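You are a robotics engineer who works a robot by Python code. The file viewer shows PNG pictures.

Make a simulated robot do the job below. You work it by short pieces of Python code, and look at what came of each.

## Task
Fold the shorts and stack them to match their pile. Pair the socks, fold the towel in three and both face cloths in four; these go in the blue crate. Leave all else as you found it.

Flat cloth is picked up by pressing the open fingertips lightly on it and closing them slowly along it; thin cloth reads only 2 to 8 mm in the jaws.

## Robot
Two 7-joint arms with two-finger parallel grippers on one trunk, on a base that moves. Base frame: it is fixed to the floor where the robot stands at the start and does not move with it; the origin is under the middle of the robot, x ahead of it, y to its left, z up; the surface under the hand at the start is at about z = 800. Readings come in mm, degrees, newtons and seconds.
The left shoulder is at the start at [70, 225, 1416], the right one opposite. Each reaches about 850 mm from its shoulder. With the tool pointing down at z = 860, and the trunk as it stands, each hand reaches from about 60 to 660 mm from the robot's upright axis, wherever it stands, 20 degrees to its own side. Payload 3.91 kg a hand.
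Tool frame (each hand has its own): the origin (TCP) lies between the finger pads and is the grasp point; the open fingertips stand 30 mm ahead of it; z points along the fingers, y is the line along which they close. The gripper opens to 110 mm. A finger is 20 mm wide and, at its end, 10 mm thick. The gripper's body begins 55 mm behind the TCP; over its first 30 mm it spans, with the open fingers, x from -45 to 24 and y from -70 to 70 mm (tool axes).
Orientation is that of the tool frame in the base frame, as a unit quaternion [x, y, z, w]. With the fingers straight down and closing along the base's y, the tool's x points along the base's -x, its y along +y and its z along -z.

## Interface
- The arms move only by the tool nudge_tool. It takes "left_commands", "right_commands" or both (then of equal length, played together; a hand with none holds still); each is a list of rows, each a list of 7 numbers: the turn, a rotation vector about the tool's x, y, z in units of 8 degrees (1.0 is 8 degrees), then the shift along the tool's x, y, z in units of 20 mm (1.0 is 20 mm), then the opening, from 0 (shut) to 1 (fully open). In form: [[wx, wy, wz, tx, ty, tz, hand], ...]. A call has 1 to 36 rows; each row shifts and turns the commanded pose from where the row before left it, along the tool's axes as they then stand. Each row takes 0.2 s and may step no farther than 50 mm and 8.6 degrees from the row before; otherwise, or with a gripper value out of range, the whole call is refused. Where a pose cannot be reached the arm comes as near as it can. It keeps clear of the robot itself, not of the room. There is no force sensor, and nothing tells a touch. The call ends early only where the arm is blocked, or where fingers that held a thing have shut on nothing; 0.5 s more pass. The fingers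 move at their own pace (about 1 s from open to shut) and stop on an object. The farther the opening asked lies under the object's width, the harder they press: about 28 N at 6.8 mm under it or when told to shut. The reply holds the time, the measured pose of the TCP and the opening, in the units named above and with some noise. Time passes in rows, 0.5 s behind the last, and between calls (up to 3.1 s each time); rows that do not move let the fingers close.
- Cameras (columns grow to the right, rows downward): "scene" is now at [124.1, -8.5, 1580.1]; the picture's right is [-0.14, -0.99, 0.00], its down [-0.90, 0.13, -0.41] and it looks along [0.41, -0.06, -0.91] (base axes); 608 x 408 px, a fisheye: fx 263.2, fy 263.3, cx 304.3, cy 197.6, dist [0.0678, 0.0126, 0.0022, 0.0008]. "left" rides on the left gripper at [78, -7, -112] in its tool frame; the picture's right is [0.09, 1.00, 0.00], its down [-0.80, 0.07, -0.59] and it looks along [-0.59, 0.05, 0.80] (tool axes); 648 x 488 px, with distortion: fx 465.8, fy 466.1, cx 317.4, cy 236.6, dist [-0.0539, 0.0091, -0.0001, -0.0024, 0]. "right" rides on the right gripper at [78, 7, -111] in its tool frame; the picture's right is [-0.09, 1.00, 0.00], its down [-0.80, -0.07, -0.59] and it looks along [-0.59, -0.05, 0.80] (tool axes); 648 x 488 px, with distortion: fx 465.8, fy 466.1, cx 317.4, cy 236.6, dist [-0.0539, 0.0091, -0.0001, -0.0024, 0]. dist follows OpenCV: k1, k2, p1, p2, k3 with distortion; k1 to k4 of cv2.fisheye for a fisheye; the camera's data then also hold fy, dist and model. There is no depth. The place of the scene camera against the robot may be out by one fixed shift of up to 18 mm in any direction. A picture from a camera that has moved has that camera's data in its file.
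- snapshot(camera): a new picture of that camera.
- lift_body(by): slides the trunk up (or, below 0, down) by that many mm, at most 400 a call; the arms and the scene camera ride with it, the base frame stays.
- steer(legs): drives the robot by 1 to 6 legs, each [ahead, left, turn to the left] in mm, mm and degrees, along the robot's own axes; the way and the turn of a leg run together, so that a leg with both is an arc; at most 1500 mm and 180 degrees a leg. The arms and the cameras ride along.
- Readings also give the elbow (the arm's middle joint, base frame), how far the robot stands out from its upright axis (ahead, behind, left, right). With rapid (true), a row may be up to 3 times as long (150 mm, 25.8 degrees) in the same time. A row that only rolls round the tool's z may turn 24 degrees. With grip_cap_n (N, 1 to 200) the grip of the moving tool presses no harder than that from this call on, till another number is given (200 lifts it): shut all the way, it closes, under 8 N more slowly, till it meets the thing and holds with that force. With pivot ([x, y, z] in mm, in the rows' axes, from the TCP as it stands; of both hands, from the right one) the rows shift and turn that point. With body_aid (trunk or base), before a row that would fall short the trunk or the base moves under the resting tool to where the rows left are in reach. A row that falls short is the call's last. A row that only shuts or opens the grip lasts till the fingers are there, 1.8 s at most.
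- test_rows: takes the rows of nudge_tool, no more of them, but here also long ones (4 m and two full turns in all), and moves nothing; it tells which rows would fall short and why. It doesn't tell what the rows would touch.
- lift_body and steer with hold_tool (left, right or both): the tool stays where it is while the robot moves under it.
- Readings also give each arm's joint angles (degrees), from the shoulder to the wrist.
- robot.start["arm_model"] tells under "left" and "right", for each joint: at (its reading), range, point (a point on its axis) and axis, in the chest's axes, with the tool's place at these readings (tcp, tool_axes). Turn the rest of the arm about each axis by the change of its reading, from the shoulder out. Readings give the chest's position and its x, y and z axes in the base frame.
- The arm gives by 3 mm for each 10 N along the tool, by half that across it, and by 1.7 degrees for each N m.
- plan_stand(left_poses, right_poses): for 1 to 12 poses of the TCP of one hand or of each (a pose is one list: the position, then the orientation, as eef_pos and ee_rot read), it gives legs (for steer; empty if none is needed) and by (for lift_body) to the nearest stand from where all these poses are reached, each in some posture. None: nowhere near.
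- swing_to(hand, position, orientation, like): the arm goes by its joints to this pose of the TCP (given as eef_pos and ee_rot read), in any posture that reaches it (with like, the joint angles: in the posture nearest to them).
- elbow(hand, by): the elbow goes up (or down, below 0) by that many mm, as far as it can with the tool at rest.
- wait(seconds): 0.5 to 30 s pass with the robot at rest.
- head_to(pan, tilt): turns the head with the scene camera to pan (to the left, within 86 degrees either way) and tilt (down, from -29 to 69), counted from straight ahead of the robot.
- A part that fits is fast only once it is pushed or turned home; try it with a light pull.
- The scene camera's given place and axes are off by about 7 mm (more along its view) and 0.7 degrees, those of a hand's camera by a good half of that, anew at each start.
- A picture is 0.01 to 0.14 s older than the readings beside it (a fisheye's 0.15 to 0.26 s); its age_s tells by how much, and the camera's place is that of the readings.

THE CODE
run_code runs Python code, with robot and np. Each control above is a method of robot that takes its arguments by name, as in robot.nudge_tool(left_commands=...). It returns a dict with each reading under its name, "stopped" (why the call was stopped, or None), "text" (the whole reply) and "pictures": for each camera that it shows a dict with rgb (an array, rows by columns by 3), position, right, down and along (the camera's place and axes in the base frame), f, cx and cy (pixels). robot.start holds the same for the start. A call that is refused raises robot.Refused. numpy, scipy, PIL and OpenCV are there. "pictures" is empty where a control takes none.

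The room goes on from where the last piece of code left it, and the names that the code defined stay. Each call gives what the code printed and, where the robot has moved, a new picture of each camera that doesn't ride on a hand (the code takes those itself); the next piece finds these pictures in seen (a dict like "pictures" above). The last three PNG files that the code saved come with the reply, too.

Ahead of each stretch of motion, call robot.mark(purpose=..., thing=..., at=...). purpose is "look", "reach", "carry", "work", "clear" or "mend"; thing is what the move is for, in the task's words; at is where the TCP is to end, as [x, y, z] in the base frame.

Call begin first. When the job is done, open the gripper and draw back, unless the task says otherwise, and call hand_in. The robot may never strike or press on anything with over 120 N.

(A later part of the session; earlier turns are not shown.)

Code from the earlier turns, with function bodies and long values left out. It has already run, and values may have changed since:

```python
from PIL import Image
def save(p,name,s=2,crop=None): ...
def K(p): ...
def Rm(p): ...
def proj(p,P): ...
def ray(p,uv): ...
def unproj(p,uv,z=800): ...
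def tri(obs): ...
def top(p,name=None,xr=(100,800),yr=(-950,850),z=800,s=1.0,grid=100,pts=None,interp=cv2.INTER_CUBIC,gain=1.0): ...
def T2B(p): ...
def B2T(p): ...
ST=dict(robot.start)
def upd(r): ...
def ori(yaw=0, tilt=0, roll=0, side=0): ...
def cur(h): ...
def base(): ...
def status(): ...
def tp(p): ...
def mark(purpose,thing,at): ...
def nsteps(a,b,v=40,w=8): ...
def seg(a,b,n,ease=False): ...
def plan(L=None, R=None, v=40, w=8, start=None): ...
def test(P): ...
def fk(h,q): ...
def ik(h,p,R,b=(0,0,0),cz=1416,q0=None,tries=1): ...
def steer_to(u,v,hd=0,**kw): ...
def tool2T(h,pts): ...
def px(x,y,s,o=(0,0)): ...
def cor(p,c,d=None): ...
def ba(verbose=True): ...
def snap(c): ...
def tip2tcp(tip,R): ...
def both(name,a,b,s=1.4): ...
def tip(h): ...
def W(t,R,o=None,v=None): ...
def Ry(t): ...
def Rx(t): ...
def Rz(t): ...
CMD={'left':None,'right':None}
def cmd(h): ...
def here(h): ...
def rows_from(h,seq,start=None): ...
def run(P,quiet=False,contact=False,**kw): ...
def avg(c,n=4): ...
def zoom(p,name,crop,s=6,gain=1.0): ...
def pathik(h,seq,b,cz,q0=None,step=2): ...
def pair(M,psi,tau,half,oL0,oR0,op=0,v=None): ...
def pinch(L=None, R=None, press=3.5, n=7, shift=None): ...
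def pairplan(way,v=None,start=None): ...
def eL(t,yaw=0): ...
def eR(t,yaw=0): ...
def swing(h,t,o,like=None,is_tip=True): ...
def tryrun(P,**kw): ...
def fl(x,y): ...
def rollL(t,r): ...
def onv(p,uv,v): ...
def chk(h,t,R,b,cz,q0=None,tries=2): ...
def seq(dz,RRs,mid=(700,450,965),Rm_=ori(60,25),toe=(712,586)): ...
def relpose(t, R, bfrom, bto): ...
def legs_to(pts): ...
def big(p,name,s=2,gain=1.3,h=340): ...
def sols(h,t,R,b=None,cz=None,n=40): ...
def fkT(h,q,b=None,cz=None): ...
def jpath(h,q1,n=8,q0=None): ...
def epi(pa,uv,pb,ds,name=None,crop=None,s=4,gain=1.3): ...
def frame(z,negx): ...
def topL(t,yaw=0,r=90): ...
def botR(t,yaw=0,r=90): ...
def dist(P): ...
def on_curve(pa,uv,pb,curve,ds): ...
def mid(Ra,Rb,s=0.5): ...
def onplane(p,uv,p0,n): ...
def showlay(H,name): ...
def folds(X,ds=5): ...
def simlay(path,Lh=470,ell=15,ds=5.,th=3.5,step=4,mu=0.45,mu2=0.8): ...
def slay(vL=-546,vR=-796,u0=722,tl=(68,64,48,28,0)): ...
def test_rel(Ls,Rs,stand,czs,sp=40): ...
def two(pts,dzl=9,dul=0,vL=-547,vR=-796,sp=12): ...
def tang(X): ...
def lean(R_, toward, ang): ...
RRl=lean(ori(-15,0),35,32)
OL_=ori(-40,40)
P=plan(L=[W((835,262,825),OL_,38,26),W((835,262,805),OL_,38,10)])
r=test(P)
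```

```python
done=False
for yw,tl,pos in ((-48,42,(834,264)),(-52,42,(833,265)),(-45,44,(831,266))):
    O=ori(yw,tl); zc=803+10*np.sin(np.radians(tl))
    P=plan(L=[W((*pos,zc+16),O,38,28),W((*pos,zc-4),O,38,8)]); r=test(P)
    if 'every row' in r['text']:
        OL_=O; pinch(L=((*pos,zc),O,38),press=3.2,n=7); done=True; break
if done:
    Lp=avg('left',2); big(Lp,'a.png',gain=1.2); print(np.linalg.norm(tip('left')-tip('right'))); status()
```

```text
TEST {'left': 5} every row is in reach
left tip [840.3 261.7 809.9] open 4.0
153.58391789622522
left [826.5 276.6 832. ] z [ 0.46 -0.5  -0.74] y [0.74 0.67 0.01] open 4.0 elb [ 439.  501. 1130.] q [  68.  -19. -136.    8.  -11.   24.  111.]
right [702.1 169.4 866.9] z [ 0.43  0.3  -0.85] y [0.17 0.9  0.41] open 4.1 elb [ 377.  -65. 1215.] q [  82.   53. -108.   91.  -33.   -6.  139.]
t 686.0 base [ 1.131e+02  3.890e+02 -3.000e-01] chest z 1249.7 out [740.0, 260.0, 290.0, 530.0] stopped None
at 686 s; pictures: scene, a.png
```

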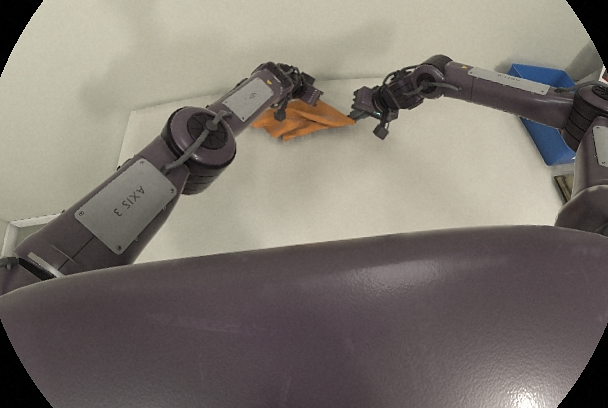

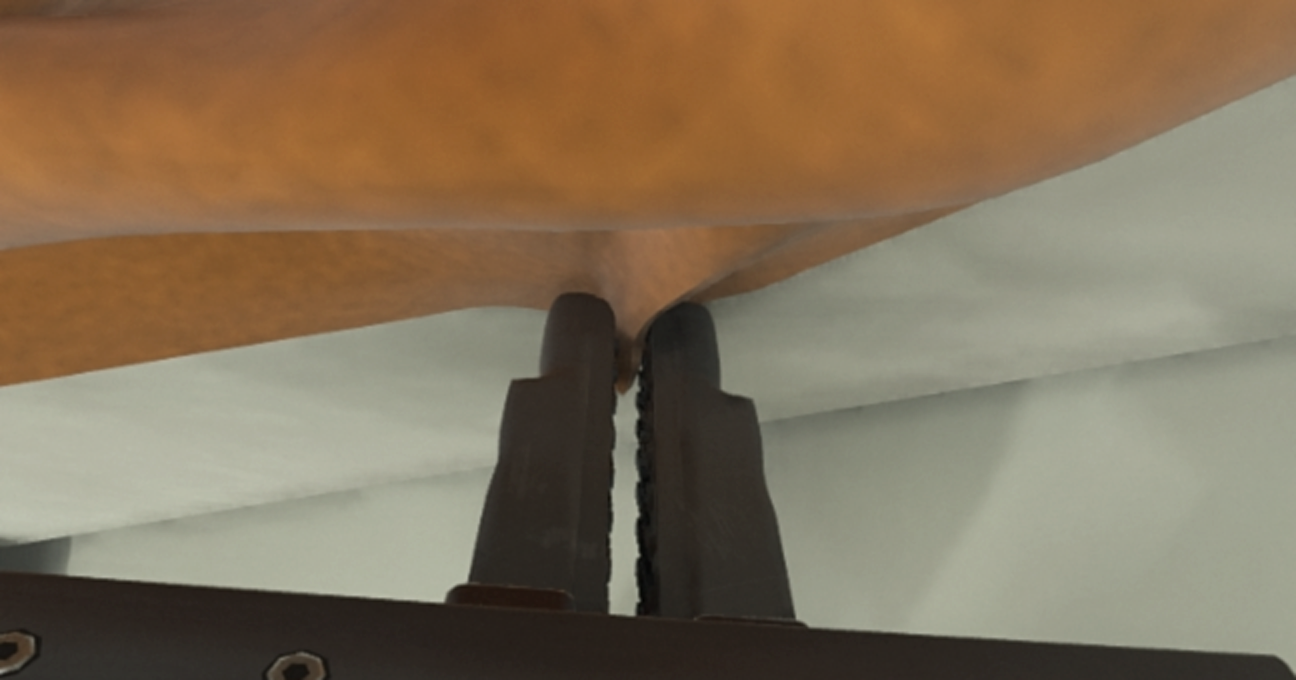

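```python
def lay_pts(mid0,psi,half,steps,ryaw=-35):
    d=np.array([np.cos(np.radians(psi)),np.sin(np.radians(psi)),0]); n=np.array([-d[1],d[0],0]); L=[];R=[]
    for s,z,tl,sp in steps:
        m=np.array([*mid0,z])+s*d
        L.append(W(m+half*n,ori(psi,tl),0,sp)); R.append(W(m-half*n,lean(ori(ryaw,0),psi,tl),0,sp))
    return L,R
for mid0,psi,t0 in [((560,370),15,55),((590,350),15,55),((590,350),10,45)]:
    L,R=lay_pts(mid0,psi,95,[(0,1085,t0,26),(20,1045,t0,20),(245,812,30,26)])
    P=plan(L=[W((815,300,900),ori(-35,42),0,22)]+L,R=[W((705,170,915),lean(ori(-20,0),30,35),0,22)]+R)
    print(dist(P)); r=test(P)
```

```text
[154. 157. 161. 166. 171. 167. 164. 161. 159. 158. 158. 158. 160. 162. 165. 169. 173. 178. 184. 190. 190. 190. 190. 190. 190. 190. 190. 190. 190. 190. 190. 190. 190. 190. 190. 190.]
TEST {'left': 36, 'right': 36} left hand would fall short: row 14, 15, 16, 17, 18, 19, 20, 33, 35, 36 (row 14: joint 5, 7 at its end (1 is at the shoulder); short by 4.0 mm and 1.0 degrees; another posture of the arm reaches the last pose; with body_aid the robot looks for a place from which the rows are in reach)
right hand would fall short: row 18, 19, 20, 33 (row 18: joint 5, 7 at its end (1 is at the shoulder); short by 7.0 mm and 1.0 degrees; the last pose is in reach with the trunk moved by -150.0 mm; with body_aid the robot looks for a place from which the rows are in reach)
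[154. 157. 161. 166. 171. 166. 163. 160. 159. 158. 158. 160. 163. 166. 171. 176. 183. 190. 190. 190. 190. 190. 190. 190. 190. 190. 190. 190. 190. 190. 190. 190. 190. 190.]
TEST {'left': 34, 'right': 34} left hand would fall short: row 14, 15, 16, 17, 18, 31, 32, 33, 34 (row 14: joint 5, 7 at its end (1 is at the shoulder); short by 27.0 mm and 4.0 degrees; another posture of the arm reaches the last pose; with body_aid the robot looks for a place from which the rows are in reach)
right hand would fall short: row 18, 34 (row 18: joint 5, 7 at its end (1 is at the shoulder); short by 10.0 mm and 1.0 degrees; the last pose is in reach with the trunk moved by -150.0 mm; with body_aid the robot looks for a place from which the rows are in reach)
[154. 157. 161. 166. 171. 168. 165. 163. 162. 162. 162. 164. 166. 170. 174. 178. 184. 190. 190. 190. 190. 190. 190. 190. 190. 190. 190. 190. 190. 190. 190. 190. 190. 190.]
TEST {'left': 34, 'right': 34} left hand would fall short: row 14, 15, 16, 17, 18, 32, 33, 34 (row 14: joint 5, 7 at its end (1 is at the shoulder); short by 7.0 mm and 1.0 degrees; another posture of the arm reaches the last pose; with body_aid the robot looks for a place from which the rows are in reach)
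right hand would fall short: row 15, 16, 17, 18 (row 15: joint 5, 7 at its end (1 is at the shoulder); short by 11.0 mm and 1.0 degrees; the last pose is in reach with the trunk moved by -100.0 mm; with body_aid the robot looks for a place from which the rows are in reach)
at 686 s; pictures: scene
```

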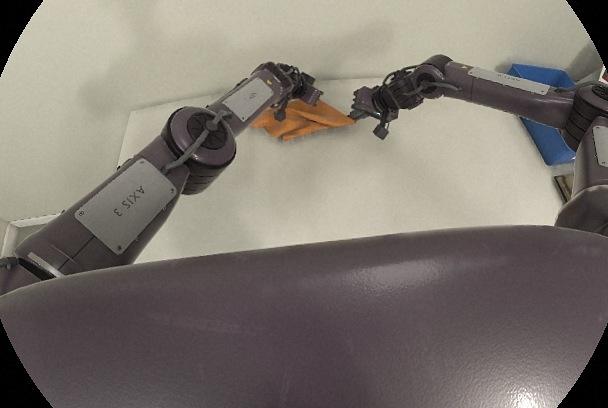

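```python
def lay_pts(mid0,psi,half,steps,ryaw=-35,lyaw=None,dz=0):
    d=np.array([np.cos(np.radians(psi)),np.sin(np.radians(psi)),0]); n=np.array([-d[1],d[0],0]); L=[];R=[]
    for s,z,tl,sp in steps:
        m=np.array([*mid0,z+dz])+s*d
        L.append(W(m+half*n,ori(psi if lyaw is None else lyaw,tl),0,sp)); R.append(W(m-half*n,lean(ori(ryaw,0),psi,tl),0,sp))
    return L,R
for mid0,psi,t0,ry,dzz in [((520,360),0,30,-15,-110),((520,360),0,30,-25,-110),((540,360),0,35,-20,-90),((520,360),0,20,-15,-110)]:
    L,R=lay_pts(mid0,psi,95,[(0,1085,t0,26),(20,1045,t0,20),(240,812,35,26)],ry,-8,dzz)
    P=plan(L=[W((805,300,900),ori(-35,42),0,22)]+L,R=[W((700,170,915),lean(ori(-20,0),30,35),0,22)]+R)
    r=test(P)
```

```text
TEST {'left': 34, 'right': 34} left hand would fall short: row 17, 18 (row 17: joint 5, 7 at its end (1 is at the shoulder); short by 14.0 mm and 1.0 degrees; another posture of the arm reaches the last pose; with body_aid the robot looks for a place from which the rows are in reach)
right hand would fall short: row 15, 16, 17, 18 (row 15: joint 5, 7 at its end (1 is at the shoulder); short by 14.0 mm and 1.0 degrees; another posture of the arm reaches the last pose; with body_aid the robot looks for a place from which the rows are in reach)
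TEST {'left': 34, 'right': 34} left hand would fall short: row 17, 18 (row 17: joint 5, 7 at its end (1 is at the shoulder); short by 14.0 mm and 1.0 degrees; another posture of the arm reaches the last pose; with body_aid the robot looks for a place from which the rows are in reach)
right hand would fall short: row 14, 15, 16, 17, 18 (row 14: joint 5, 7 at its end (1 is at the shoulder); short by 9.0 mm and 1.0 degrees; another posture of the arm reaches the last pose; with body_aid the robot looks for a place from which the rows are in reach)
TEST {'left': 34, 'right': 34} left hand would fall short: row 17, 18 (row 17: joint 5, 7 at its end (1 is at the shoulder); short by 11.0 mm and 1.0 degrees; another posture of the arm reaches the last pose; with body_aid the robot looks for a place from which the rows are in reach)
right hand would fall short: row 15, 16, 17, 18 (row 15: joint 5, 7 at its end (1 is at the shoulder); short by 17.0 mm and 2.0 degrees; another posture of the arm reaches the last pose; with body_aid the robot looks for a place from which the rows are in reach)
TEST {'left': 34, 'right': 34} left hand would fall short: row 18 (row 18: joint 5, 7 at its end (1 is at the shoulder); short by 24.0 mm and 3.0 degrees; another posture of the arm reaches the last pose; with body_aid the robot looks for a place from which the rows are in reach)
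right hand would fall short: row 15, 16, 17, 18 (row 15: joint 5, 7 at its end (1 is at the shoulder); short by 16.0 mm and 2.0 degrees; another posture of the arm reaches the last pose; with body_aid the robot looks for a place from which the rows are in reach)
at 686 s; pictures: scene
```

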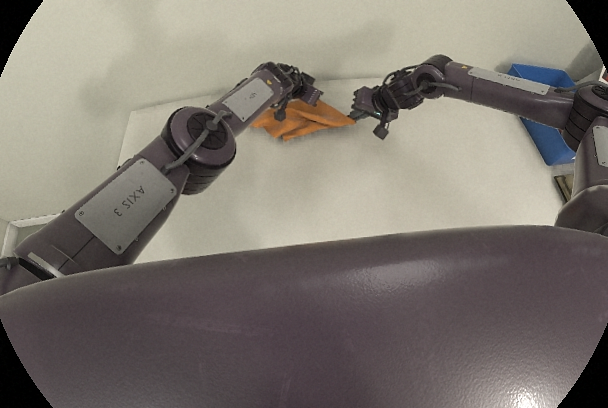

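```python
import io,contextlib
def qtest(P):
    with contextlib.redirect_stdout(io.StringIO()): r=test(P)
    return r['text']
ok=[]
for u0,t0,ry,ly,dzz in [(570,45,0,-20,-50),(570,60,0,-20,-50),(570,60,-10,-15,-50),(555,50,5,-20,-70),(570,70,-15,-10,-50),(590,50,-10,-15,-30)]:
    L,R=lay_pts((u0,370),0,95,[(25,1085,t0,26),(5,1048,t0,20),(235,812,40,26)],ry,ly,dzz)
    P=plan(L=[W((805,300,900),ori(-35,42),0,22)]+L,R=[W((700,170,915),lean(ori(-15,0),30,35),0,22)]+R)
    print((u0,t0,ry,ly,dzz),qtest(P)[:330].replace('\n',' | '))
```

```text
(570, 45, 0, -20, -50) right hand would fall short: row 16, 17 (row 16: joint 5, 7 at its end (1 is at the shoulder); short by 9.0 mm and 1.0 degrees; another posture of the arm reaches the last pose; with body_aid the robot looks for a place from which the rows are in reach)
(570, 60, 0, -20, -50) every row is in reach
(570, 60, -10, -15, -50) every row is in reach
(555, 50, 5, -20, -70) right hand would fall short: row 16, 17 (row 16: joint 5, 7 at its end (1 is at the shoulder); short by 7.0 mm and 1.0 degrees; another posture of the arm reaches the last pose; with body_aid the robot looks for a place from which the rows are in reach)
(570, 70, -15, -10, -50) every row is in reach
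(590, 50, -10, -15, -30) right hand would fall short: row 16, 17 (row 16: joint 5, 7 at its end (1 is at the shoulder); short by 18.0 mm and 2.0 degrees; another posture of the arm reaches the last pose; with body_aid the robot looks for a place from which the rows are in reach)
at 686 s; pictures: scene
```

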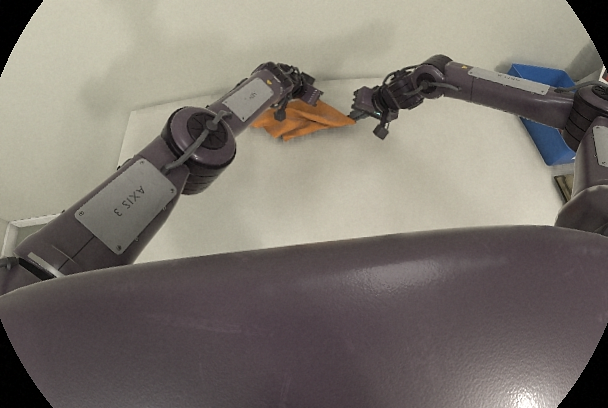

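```python
for dzz in (0,-50):
    L,R=lay_pts((575,370),0,94,[(25,1085,68,24),(5,1048,68,20),(235,812,40,26)],-10,-12,dzz)
    L0=[W((805,300,900),ori(-35,42),0,18)];R0=[W((700,170,915),lean(ori(-15,0),30,35),0,18)]
    tx=qtest(plan(L=L0+L,R=R0+R)); print(dzz,tx[:200])
    if 'every row' in tx: break
mark('work','orange face cloth',(572,464,1096))
if 'every row' in tx and run(plan(L=L0+L[:1],R=R0+R[:1])):
    if dzz: upd(robot.lift_body(by=-dzz)); CMD['left']=None;CMD['right']=None
    upd(robot.wait(seconds=0.5))
    S=avg('scene',3); zoom(S,'a.png',(190,40,410,240),s=5,gain=1.2); Lp=snap('left');Rp=snap('right'); both('b.png',Lp,Rp,1.2)
```

```text
0 every row is in reach
err {'left': array([ 1.2, -1.6, -1.3]), 'right': array([1.5, 0.9, 0.2])}
left [ 574.   468.2 1094.9] z [ 0.91 -0.19 -0.38] y [0.21 0.98 0.  ] open 3.8 elb [ 386.  831. 1188.] q [ 71.  50. -77. 142. -62. -72. 141.]
right [ 573.7  276.9 1096.4] z [ 0.93  0.   -0.38] y [0.06 0.98 0.16] open 4.1 elb [ 322.  -17. 1053.] q [ 32.  39. -40. 141. -65. -89. 128.]
t 693.0 base [ 1.131e+02  3.890e+02 -3.000e-01] chest z 1249.5 out [490.0, 260.0, 510.0, 480.0] stopped None
at 696 s; pictures: scene, a.png, b.png
```

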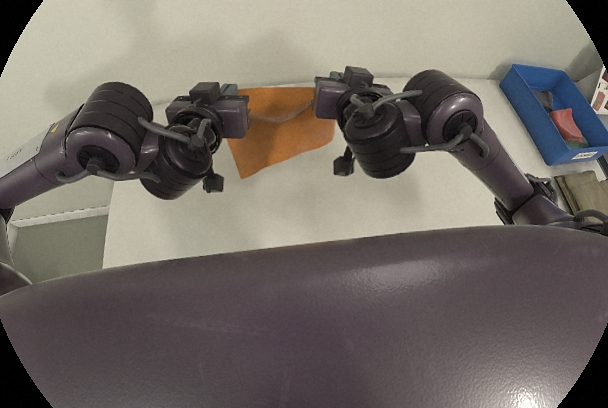

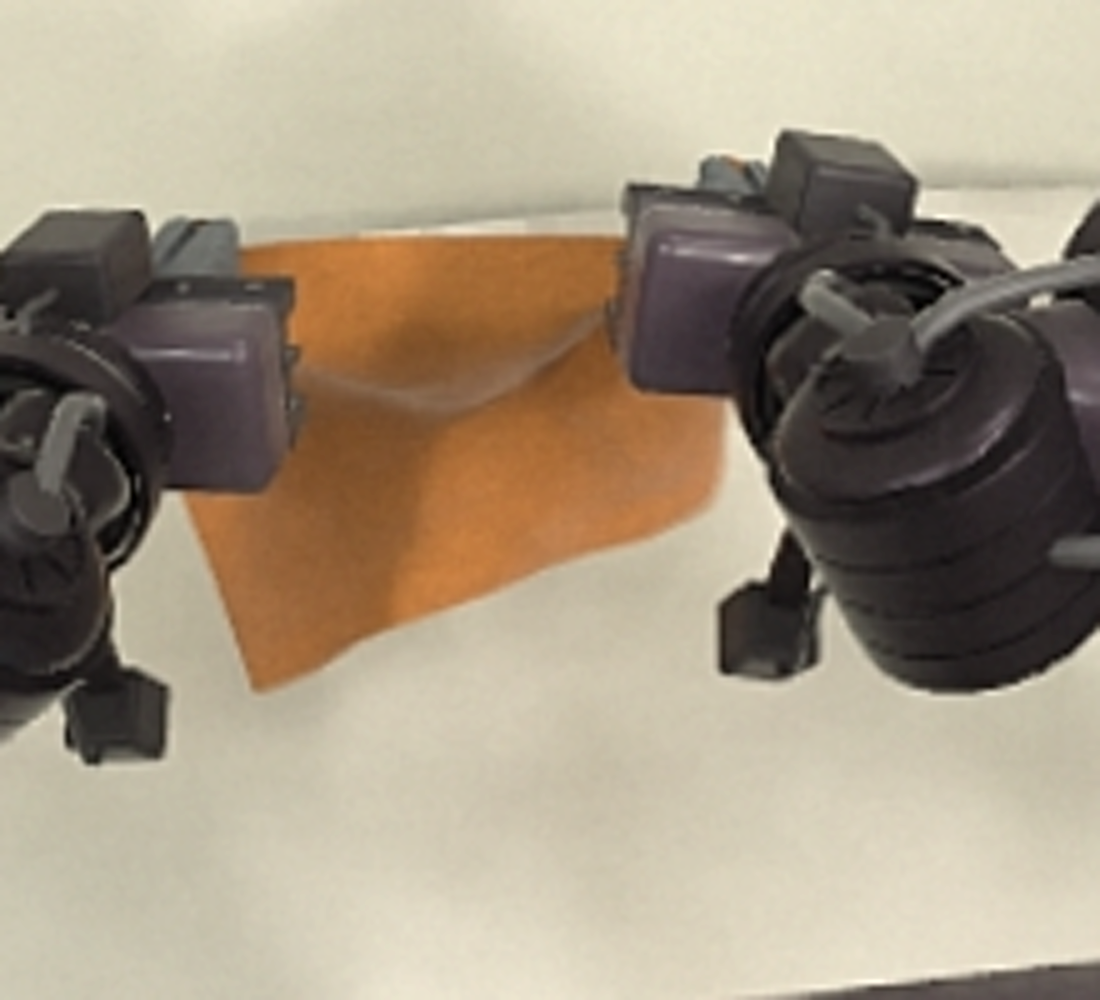

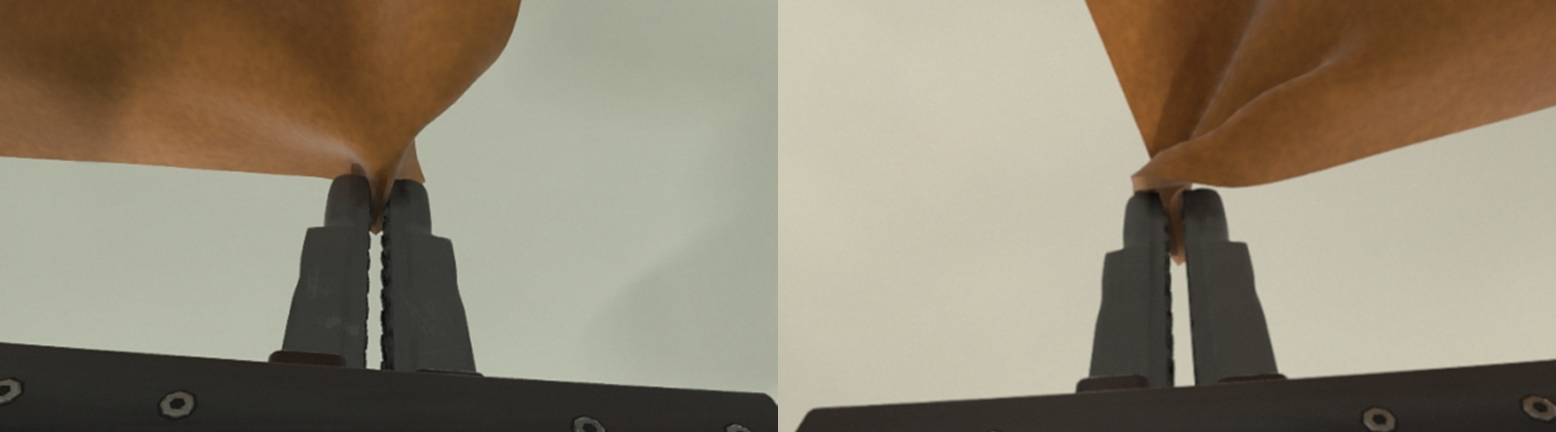

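```python
RRf=lambda t: lean(ori(-12,0),0,t)
L=[W((575,466,1052),ori(-12,68),0,14),W((625,466,1025),ori(-12,62),0,14),W((810,466,818),ori(-8,38),0,16)]
R=[W((575,275,1030),RRf(68),0,14),W((625,275,1003),RRf(62),0,14),W((790,272,816),RRf(36),0,16)]
P=plan(L=L,R=R)
mark('work','orange face cloth',(791,466,842))
if tryrun(P,contact=True):
    S=avg('scene',3); top(S,'a.png',xr=(500,880),yr=(190,570),z=804,s=2.6,grid=50,gain=1.1); Lp=snap('left');Rp=snap('right'); both('b.png',Lp,Rp,1.2)
```

```text
TEST {'left': 28, 'right': 28} every row is in reach
err {'left': array([0.5, 1. , 0.8]), 'right': array([-0.2,  0.6,  0.1])}
left [792.2 469.6 842.4] z [ 0.61 -0.09 -0.79] y [ 0.14  0.99 -0.  ] open 3.8 elb [ 476.  685. 1211.] q [  84.   18. -121.   69.  -30.  -21.  133.]
right [772.2 272.6 840.4] z [ 0.59  0.01 -0.81] y [0.16 0.98 0.13] open 4.1 elb [ 453.   51. 1173.] q [  75.   25. -103.   73.  -39.  -32.  139.]
t 703.8 base [ 1.131e+02  3.890e+02 -3.000e-01] chest z 1249.2 out [700.0, 260.0, 380.0, 410.0] stopped None
at 704 s; pictures: scene, a.png, b.png
```

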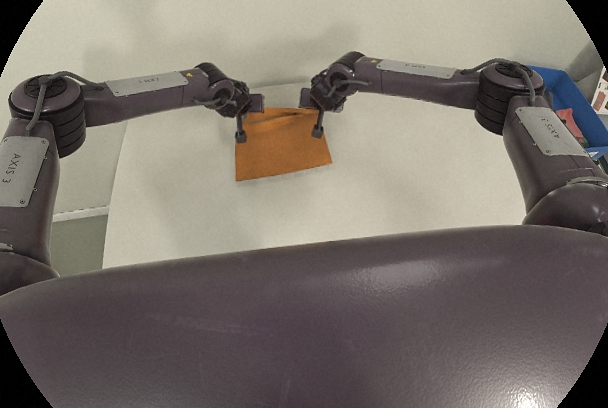

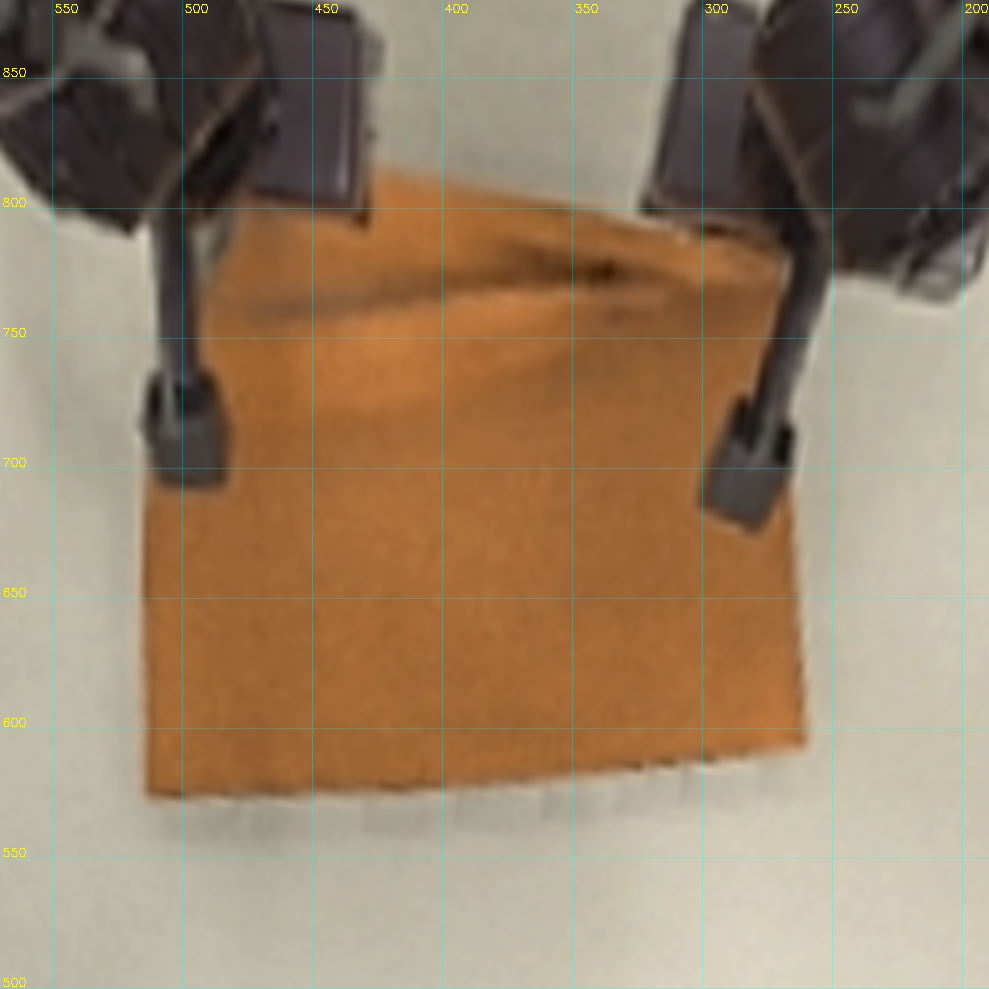

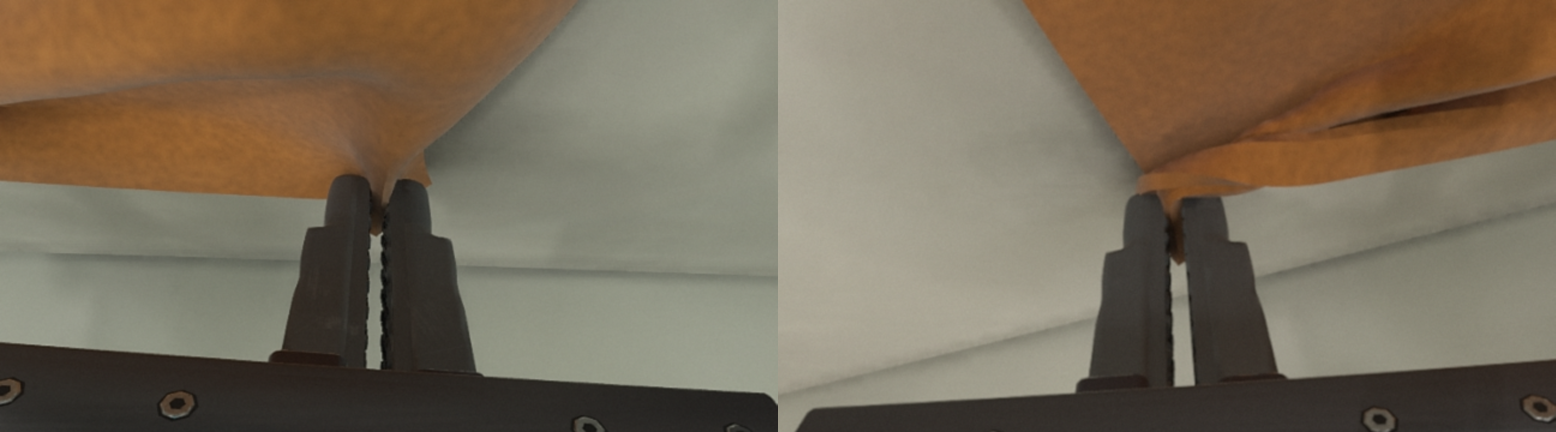

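```python
OLf=ori(-8,38); ORf=RRf(36)
L=[W((815,468,809),OLf,0,-2),W((815,469,808.5),OLf,8,-2),W((816,485,808.5),OLf,38,-5),W((812,485,826),OLf,38,-2),W((770,490,880),ori(-15,25),38,26)]
R=[W((802,268,815),ORf,0,-2),W((804,268,815),ORf,10,-2),W((814,266,816),ORf,34,-5),W((812,266,834),ORf,34,-2),W((770,270,880),ori(10,22),38,26)]
mark('clear','orange face cloth',(758,490,907))
if tryrun(plan(L=L,R=R)):
    S=avg('scene',4); top(S,'a.png',xr=(520,900),yr=(190,570),z=804,s=2.6,grid=50,gain=1.1); Lp=snap('left');Rp=snap('right'); both('b.png',Lp,Rp,1.2)
```

```text
TEST {'left': 15, 'right': 15} every row is in reach
err {'left': array([1. , 1.4, 1.1]), 'right': array([ 0. , -0.3, -0.1])}
left [758.7 494.7 908.3] z [ 0.41 -0.11 -0.91] y [0.26 0.97 0.  ] open 37.8 elb [ 469.  714. 1271.] q [  96.   23. -120.   78.  -45.   -6.  132.]
right [758.9 267.8 907.7] z [ 0.37  0.07 -0.93] y [-0.18  0.98  0.  ] open 37.4 elb [ 462.   50. 1226.] q [  86.   26. -101.   72.  -58.  -13.  125.]
t 707.4 base [ 1.131e+02  3.890e+02 -3.000e-01] chest z 1250.5 out [670.0, 260.0, 410.0, 410.0] stopped None
at 707 s; pictures: scene, a.png, b.png
```

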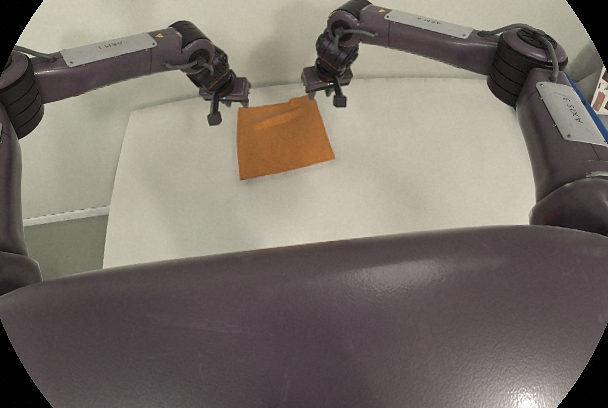

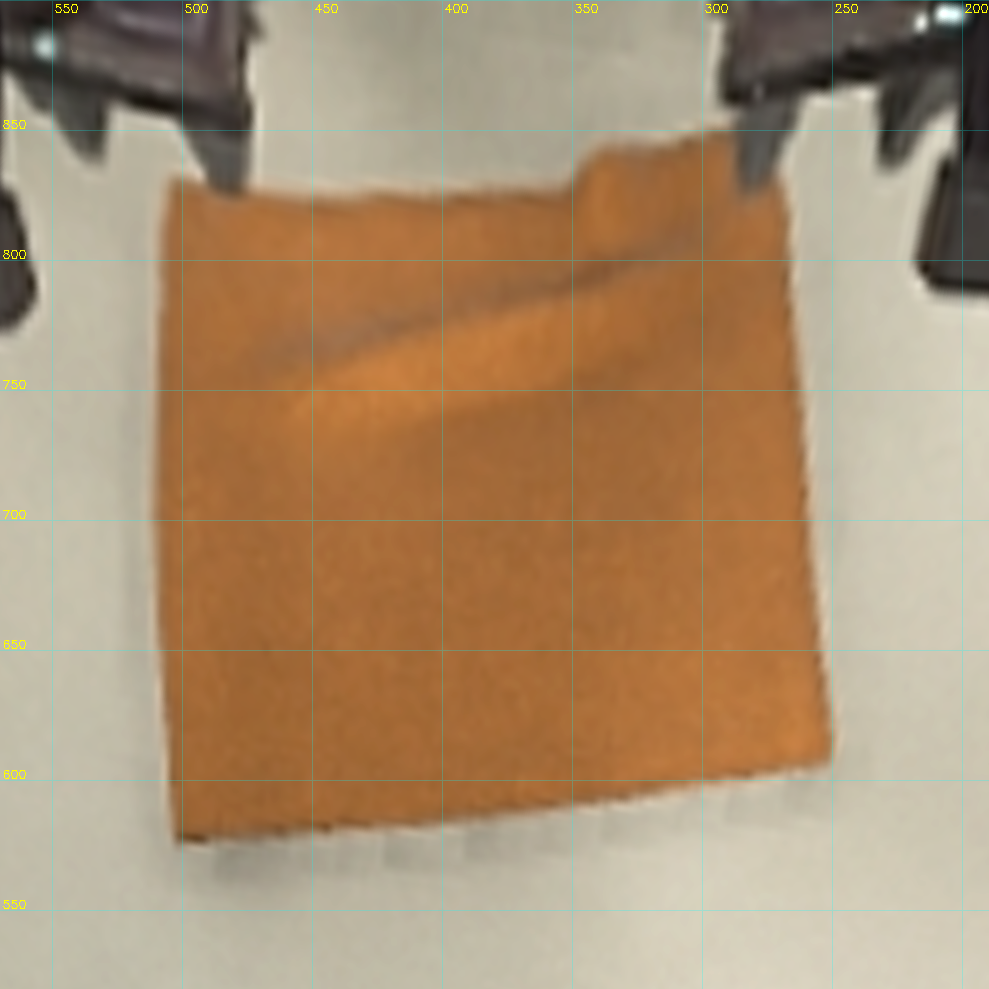

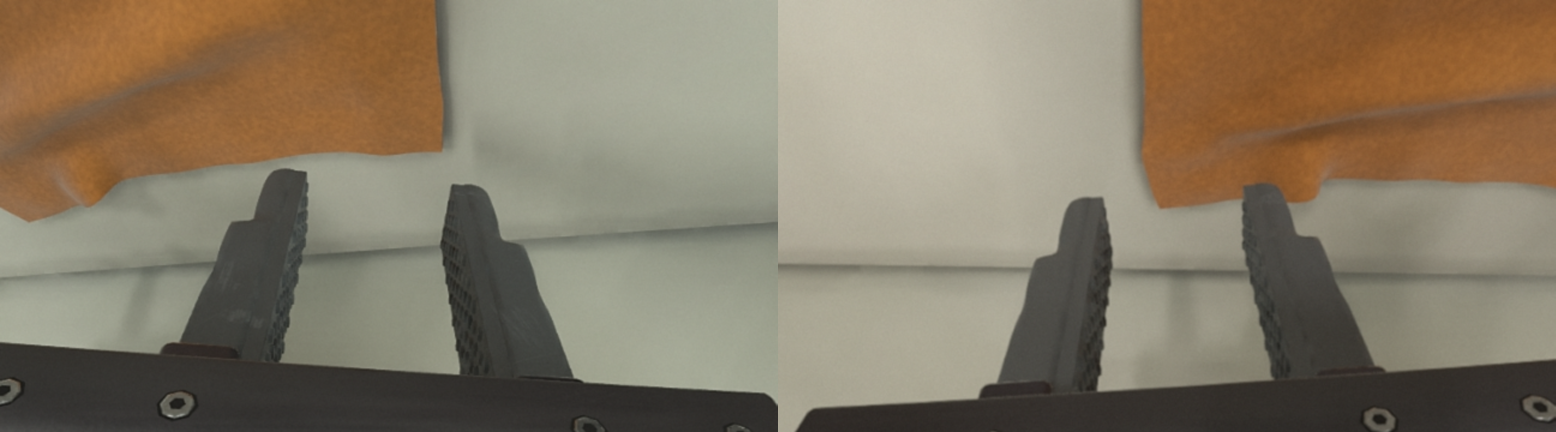

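```python
def pair(m,psi,half,vl=0,vr=0,tl=0):
    d=np.array([np.cos(np.radians(psi)),np.sin(np.radians(psi)),0]); n=np.array([-d[1],d[0],0]); m=np.array(m,float)
    return (m+half*n,lean(eL(tl,psi),psi-90,vl)),(m-half*n,lean(eR(tl,psi),psi+90,vr))
def pplan(items):
    L=[];R=[]
    for (a_,b_),o,sp in items: L.append(W(*a_,o,sp)); R.append(W(*b_,o,sp))
    return plan(L=L,R=R)
def along(m,psi,s,z): return (m[0]+s*np.cos(np.radians(psi)),m[1]+s*np.sin(np.radians(psi)),z)
for m1,ps in [((560,430),-45),((560,430),-35)]:
  for vl,vr,hf in [(20,20,47),(10,25,47),(25,25,47)]:
    m2=along(m1,ps,65,0)
    it=[(pair((718,385,803),7,100),44,40),(pair((718,385,930),7,100),0,45),(pair((*m1,930),ps,100),0,45),(pair(along(m1,ps,120,812),ps,100),0,45),(pair(along(m1,ps,140,865),ps,100),30,45),
        (pair((*m2[:2],880),ps+45,90,vl/2,vr/2),56,45),(pair((*m2[:2],850),ps+90,hf,vl,vr),56,45),(pair((*m2[:2],806),ps+90,hf,vl,vr),56,45),(pair((*m2[:2],935),ps+90,hf,vl,vr),0,45)]
    P=pplan(it); print(m1,ps,vl,vr,len(P['left']),qtest(P)[:420].replace('\n',' | '))
```

```text
(560, 430) -45 20 20 44 every row is in reach
(560, 430) -45 10 25 44 every row is in reach
(560, 430) -45 25 25 44 every row is in reach
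(560, 430) -35 20 20 43 every row is in reach
(560, 430) -35 10 25 43 every row is in reach
(560, 430) -35 25 25 43 every row is in reach
at 707 s; pictures: scene
```

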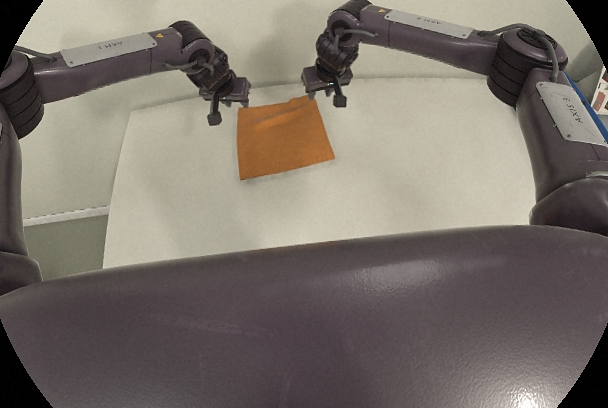

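```python
import inspect
status()
```

```text
left [758.7 494.7 908.3] z [ 0.41 -0.11 -0.91] y [0.26 0.97 0.  ] open 37.8 elb [ 469.  714. 1271.] q [  96.   23. -120.   78.  -45.   -6.  132.]
right [758.9 267.8 907.7] z [ 0.37  0.07 -0.93] y [-0.18  0.98  0.  ] open 37.4 elb [ 462.   50. 1226.] q [  86.   26. -101.   72.  -58.  -13.  125.]
t 707.4 base [ 1.131e+02  3.890e+02 -3.000e-01] chest z 1250.5 out [670.0, 260.0, 410.0, 410.0] stopped None
at 707 s; pictures: none, as the robot has not moved
```

```python
p=avg('scene',3)
top(p,'a.png',xr=(400,950),yr=(100,700),z=802,s=1.5,grid=50)
big(p,'b.png')
```

```text
at 707 s; pictures: a.png, b.png
```

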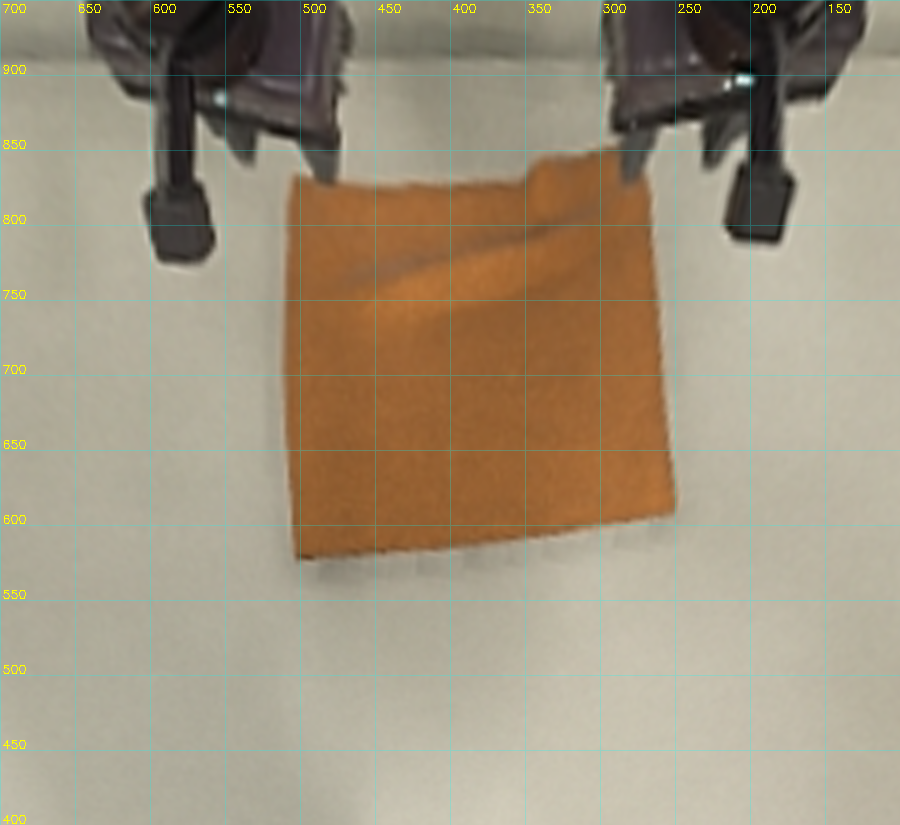

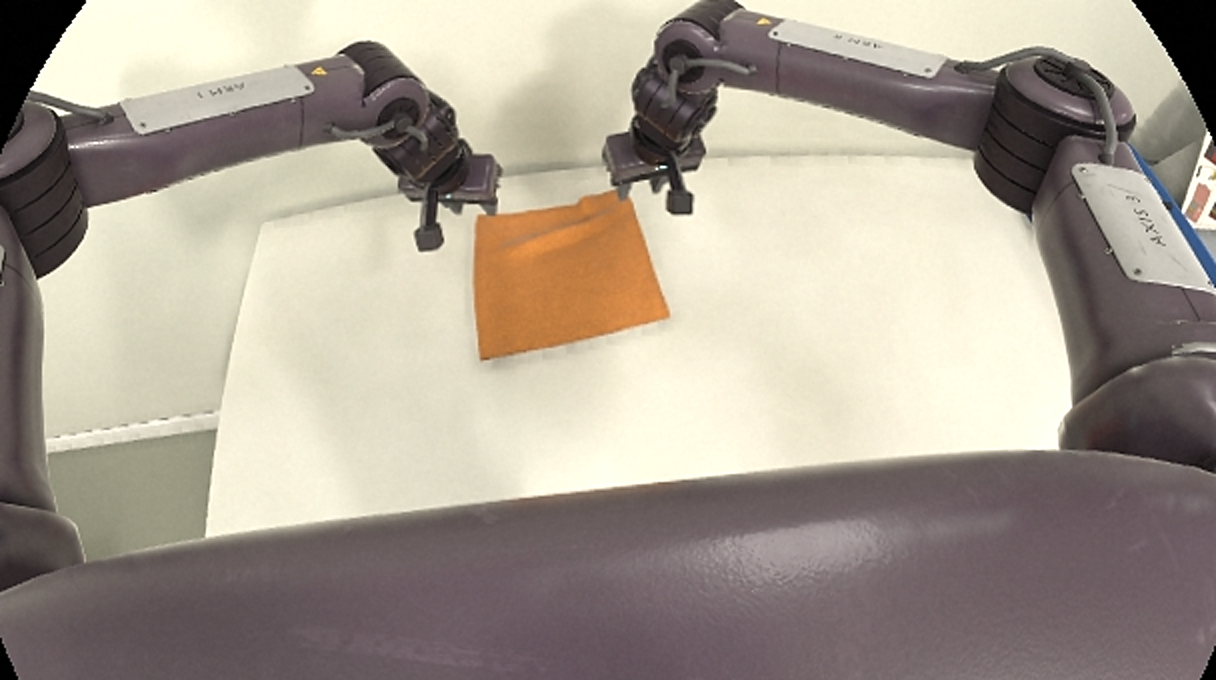

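```python
m0=(711.5,384,803)
a,b=pair(m0,7,100)
print(a[0],b[0])
up=np.array([0,0,1.])
P=plan(L=[W(a[0]+[10,0,55],a[1],44,40)],R=[W(b[0]+[10,0,55],b[1],44,40)])
print(len(P['left']),qtest(P))
psi=-45; m1=(560,430)
items=[(pair((m0[0]+10,m0[1],858),7,100),44,40),(pair(m0,7,100),44,30),(pair((700,390,935),7,100),0,30),(pair((*m1,935),psi,100),0,30),
 (pair(along(m1,psi,13,918),psi,100),0,12),(pair(along(m1,psi,46,900),psi,100),0,14),(pair(along(m1,psi,118,812),psi,100),0,16),(pair(along(m1,psi,146,815),psi,100),30,16),(pair(along(m1,psi,146,865),psi,100),30,26)]
P=pplan(items); print(len(P['left']))
for h in P: P[h]=P[h][::2]
print(qtest(P))
l=snap('left'); r=snap('right'); both('a.png',l,r)
```

```text
[699.31306566 483.25461516 803.        ] [723.68693434 284.74538484 803.        ]
12 every row is in reach
44
every row is in reach
at 707 s; pictures: scene, a.png
```

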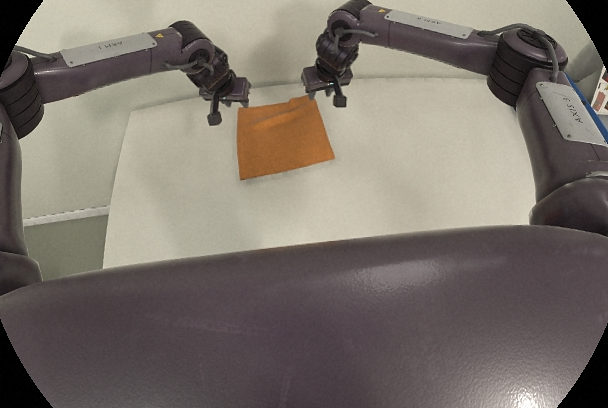

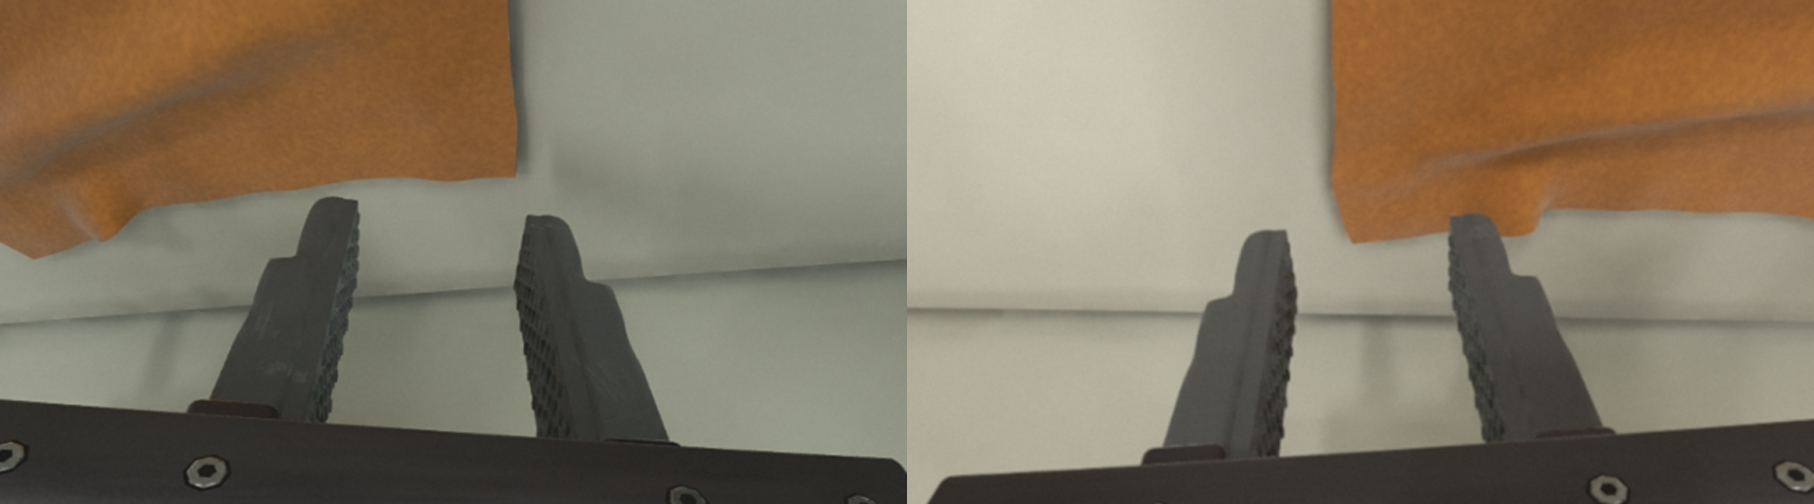

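```python
mark('reach','orange face cloth',a[0])
P=plan(L=[W(a[0]+[3,0,55],a[1],44,40)],R=[W(b[0]+[3,0,55],b[1],44,40)])
run(P)
l=avg('left',2); r=avg('right',2); both('a.png',l,r)
i1=top(l,None,xr=(530,900),yr=(200,560),z=802,s=2,grid=50,pts=[a[0],b[0]])
i2=top(r,None,xr=(530,900),yr=(200,560),z=802,s=2,grid=50,pts=[a[0],b[0]])
Image.fromarray(np.hstack([i1,i2])).save('b.png')
```

```text
err {'left': array([-1.1, -0.1, -1.1]), 'right': array([ 0.5,  0.7, -0.4])}
left [701.3 483.1 886.9] z [ 0.  0. -1.] y [0.99 0.12 0.  ] open 43.7 elb [ 484.  645. 1275.] q [  98.   10. -127.   65.  -60.   21.   66.]
right [727.2 285.4 887.6] z [-0.01 -0.   -1.  ] y [-0.99 -0.11  0.01] open 43.6 elb [ 484.  150. 1258.] q [  95.    5. -126.   53.  -63.   24.   45.]
t 710.9 base [ 1.131e+02  3.890e+02 -3.000e-01] chest z 1245.7 out [670.0, 260.0, 340.0, 320.0] stopped None
at 711 s; pictures: scene, a.png, b.png
```

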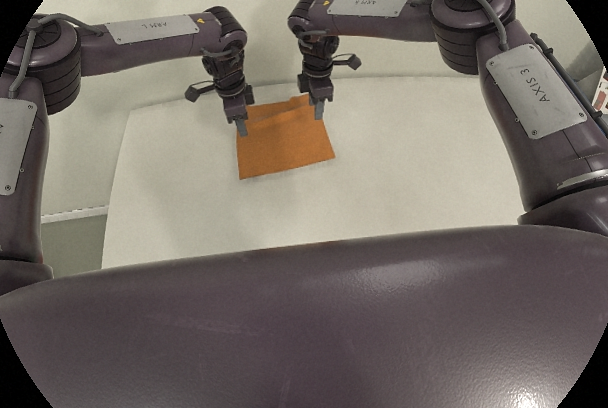

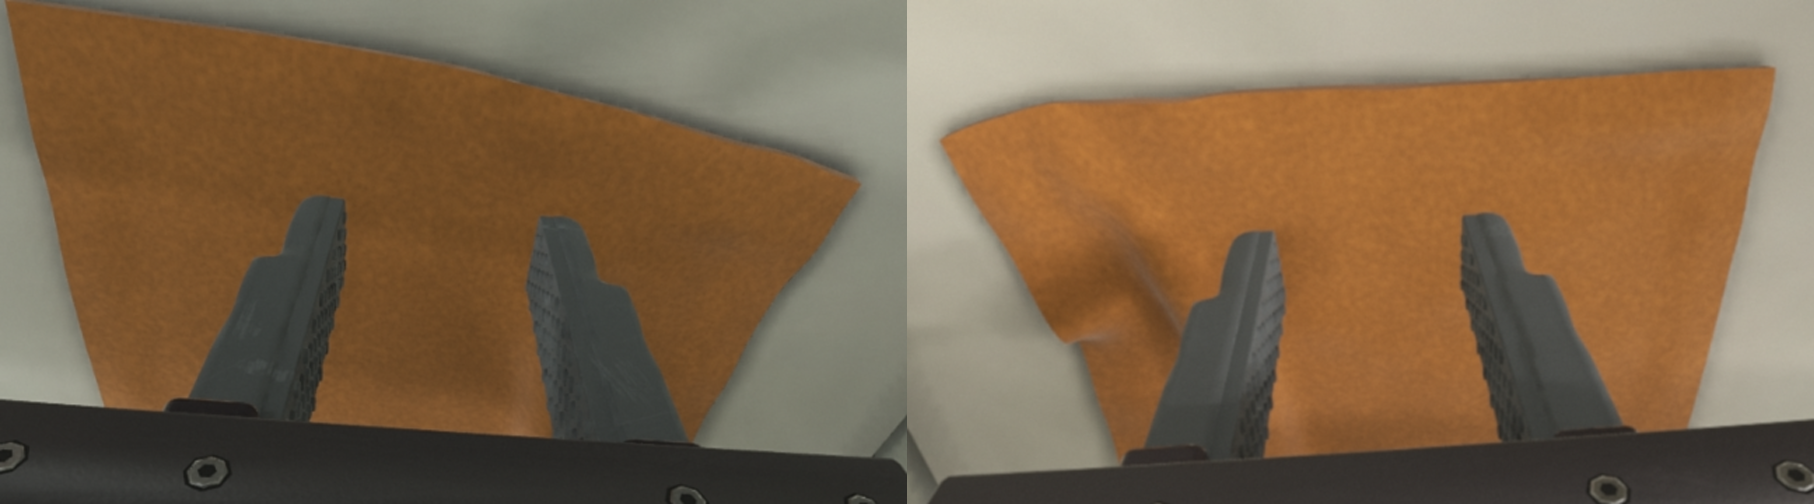

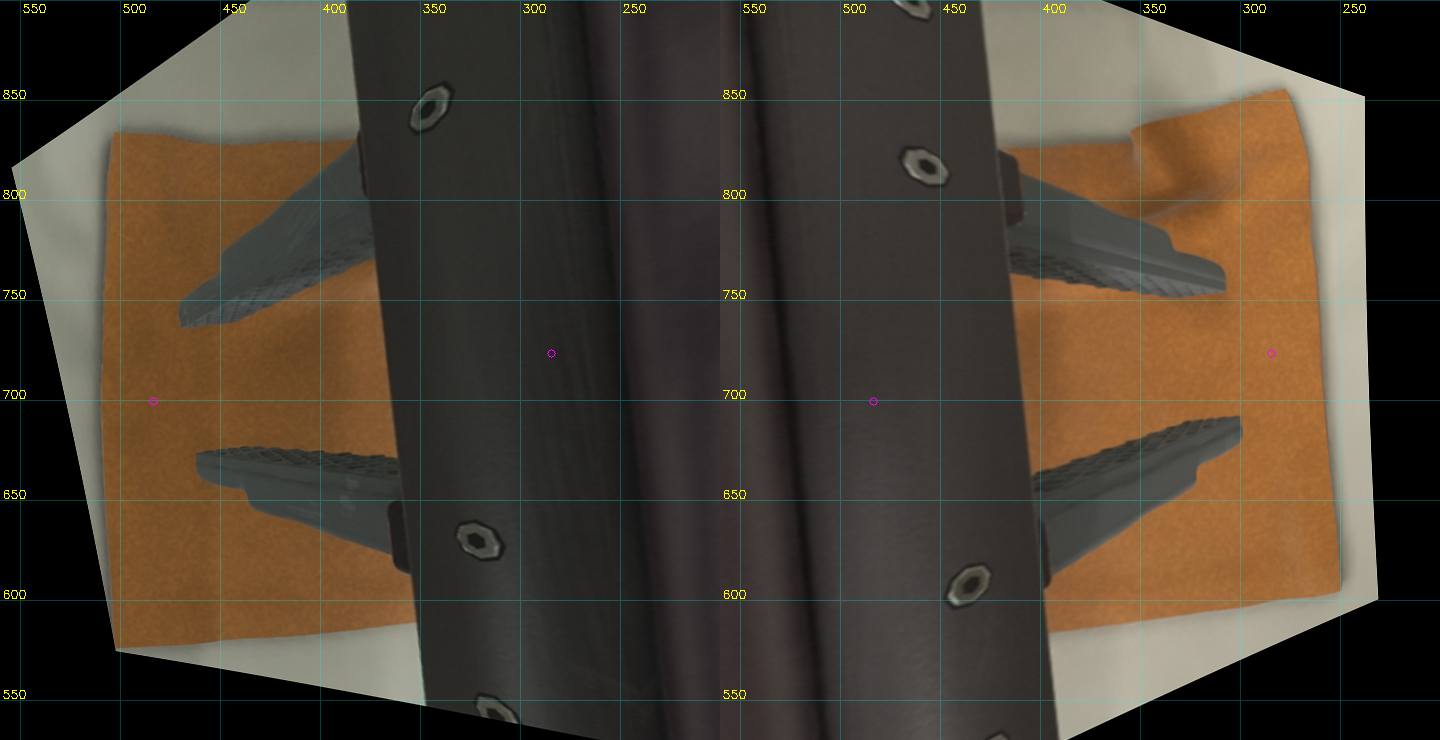

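```python
m0=(709.5,384,803)
a,b=pair(m0,6.6,100)
print(a[0],b[0])
ok=pinch(L=(a[0],a[1],44),R=(b[0],b[1],44),press=3)
if ok and min(ST['left_opening'],ST['right_opening'])>1.2:
    mark('work','orange face cloth',(690,490,945))
    P=pplan([(pair((709.5,384,830),6.6,100),0,12),(pair((700,388,945),6.6,100),0,26)])
    run(P)
l=avg('left',2); r=avg('right',2); both('a.png',l,r)
p=avg('scene',3); zoom(p,'b.png',(200,40,380,200),s=5,gain=1.3)
```

```text
[698.00628495 483.33727656 803.        ] [720.99371505 284.66272344 803.        ]
left tip [697.7 482.7 804. ] open 6.8
right tip [720.9 285.2 803.3] open 4.3
err {'left': array([-1. , -0.1,  0.8]), 'right': array([-1.2, -0.8,  0.1])}
left [687.5 487.2 975.8] z [-0. -0. -1.] y [ 0.99  0.12 -0.  ] open 4.3 elb [ 473.  675. 1320.] q [ 106.   16. -119.   74.  -70.   21.   65.]
right [710.3 287.8 975.1] z [ 0.01  0.   -1.  ] y [-0.99 -0.12 -0.01] open 4.1 elb [ 476.  116. 1306.] q [ 102.   12. -116.   64.  -73.   20.   46.]
t 723.4 base [ 1.131e+02  3.890e+02 -3.000e-01] chest z 1250.6 out [650.0, 260.0, 370.0, 350.0] stopped None
at 726 s; pictures: scene, a.png, b.png
```

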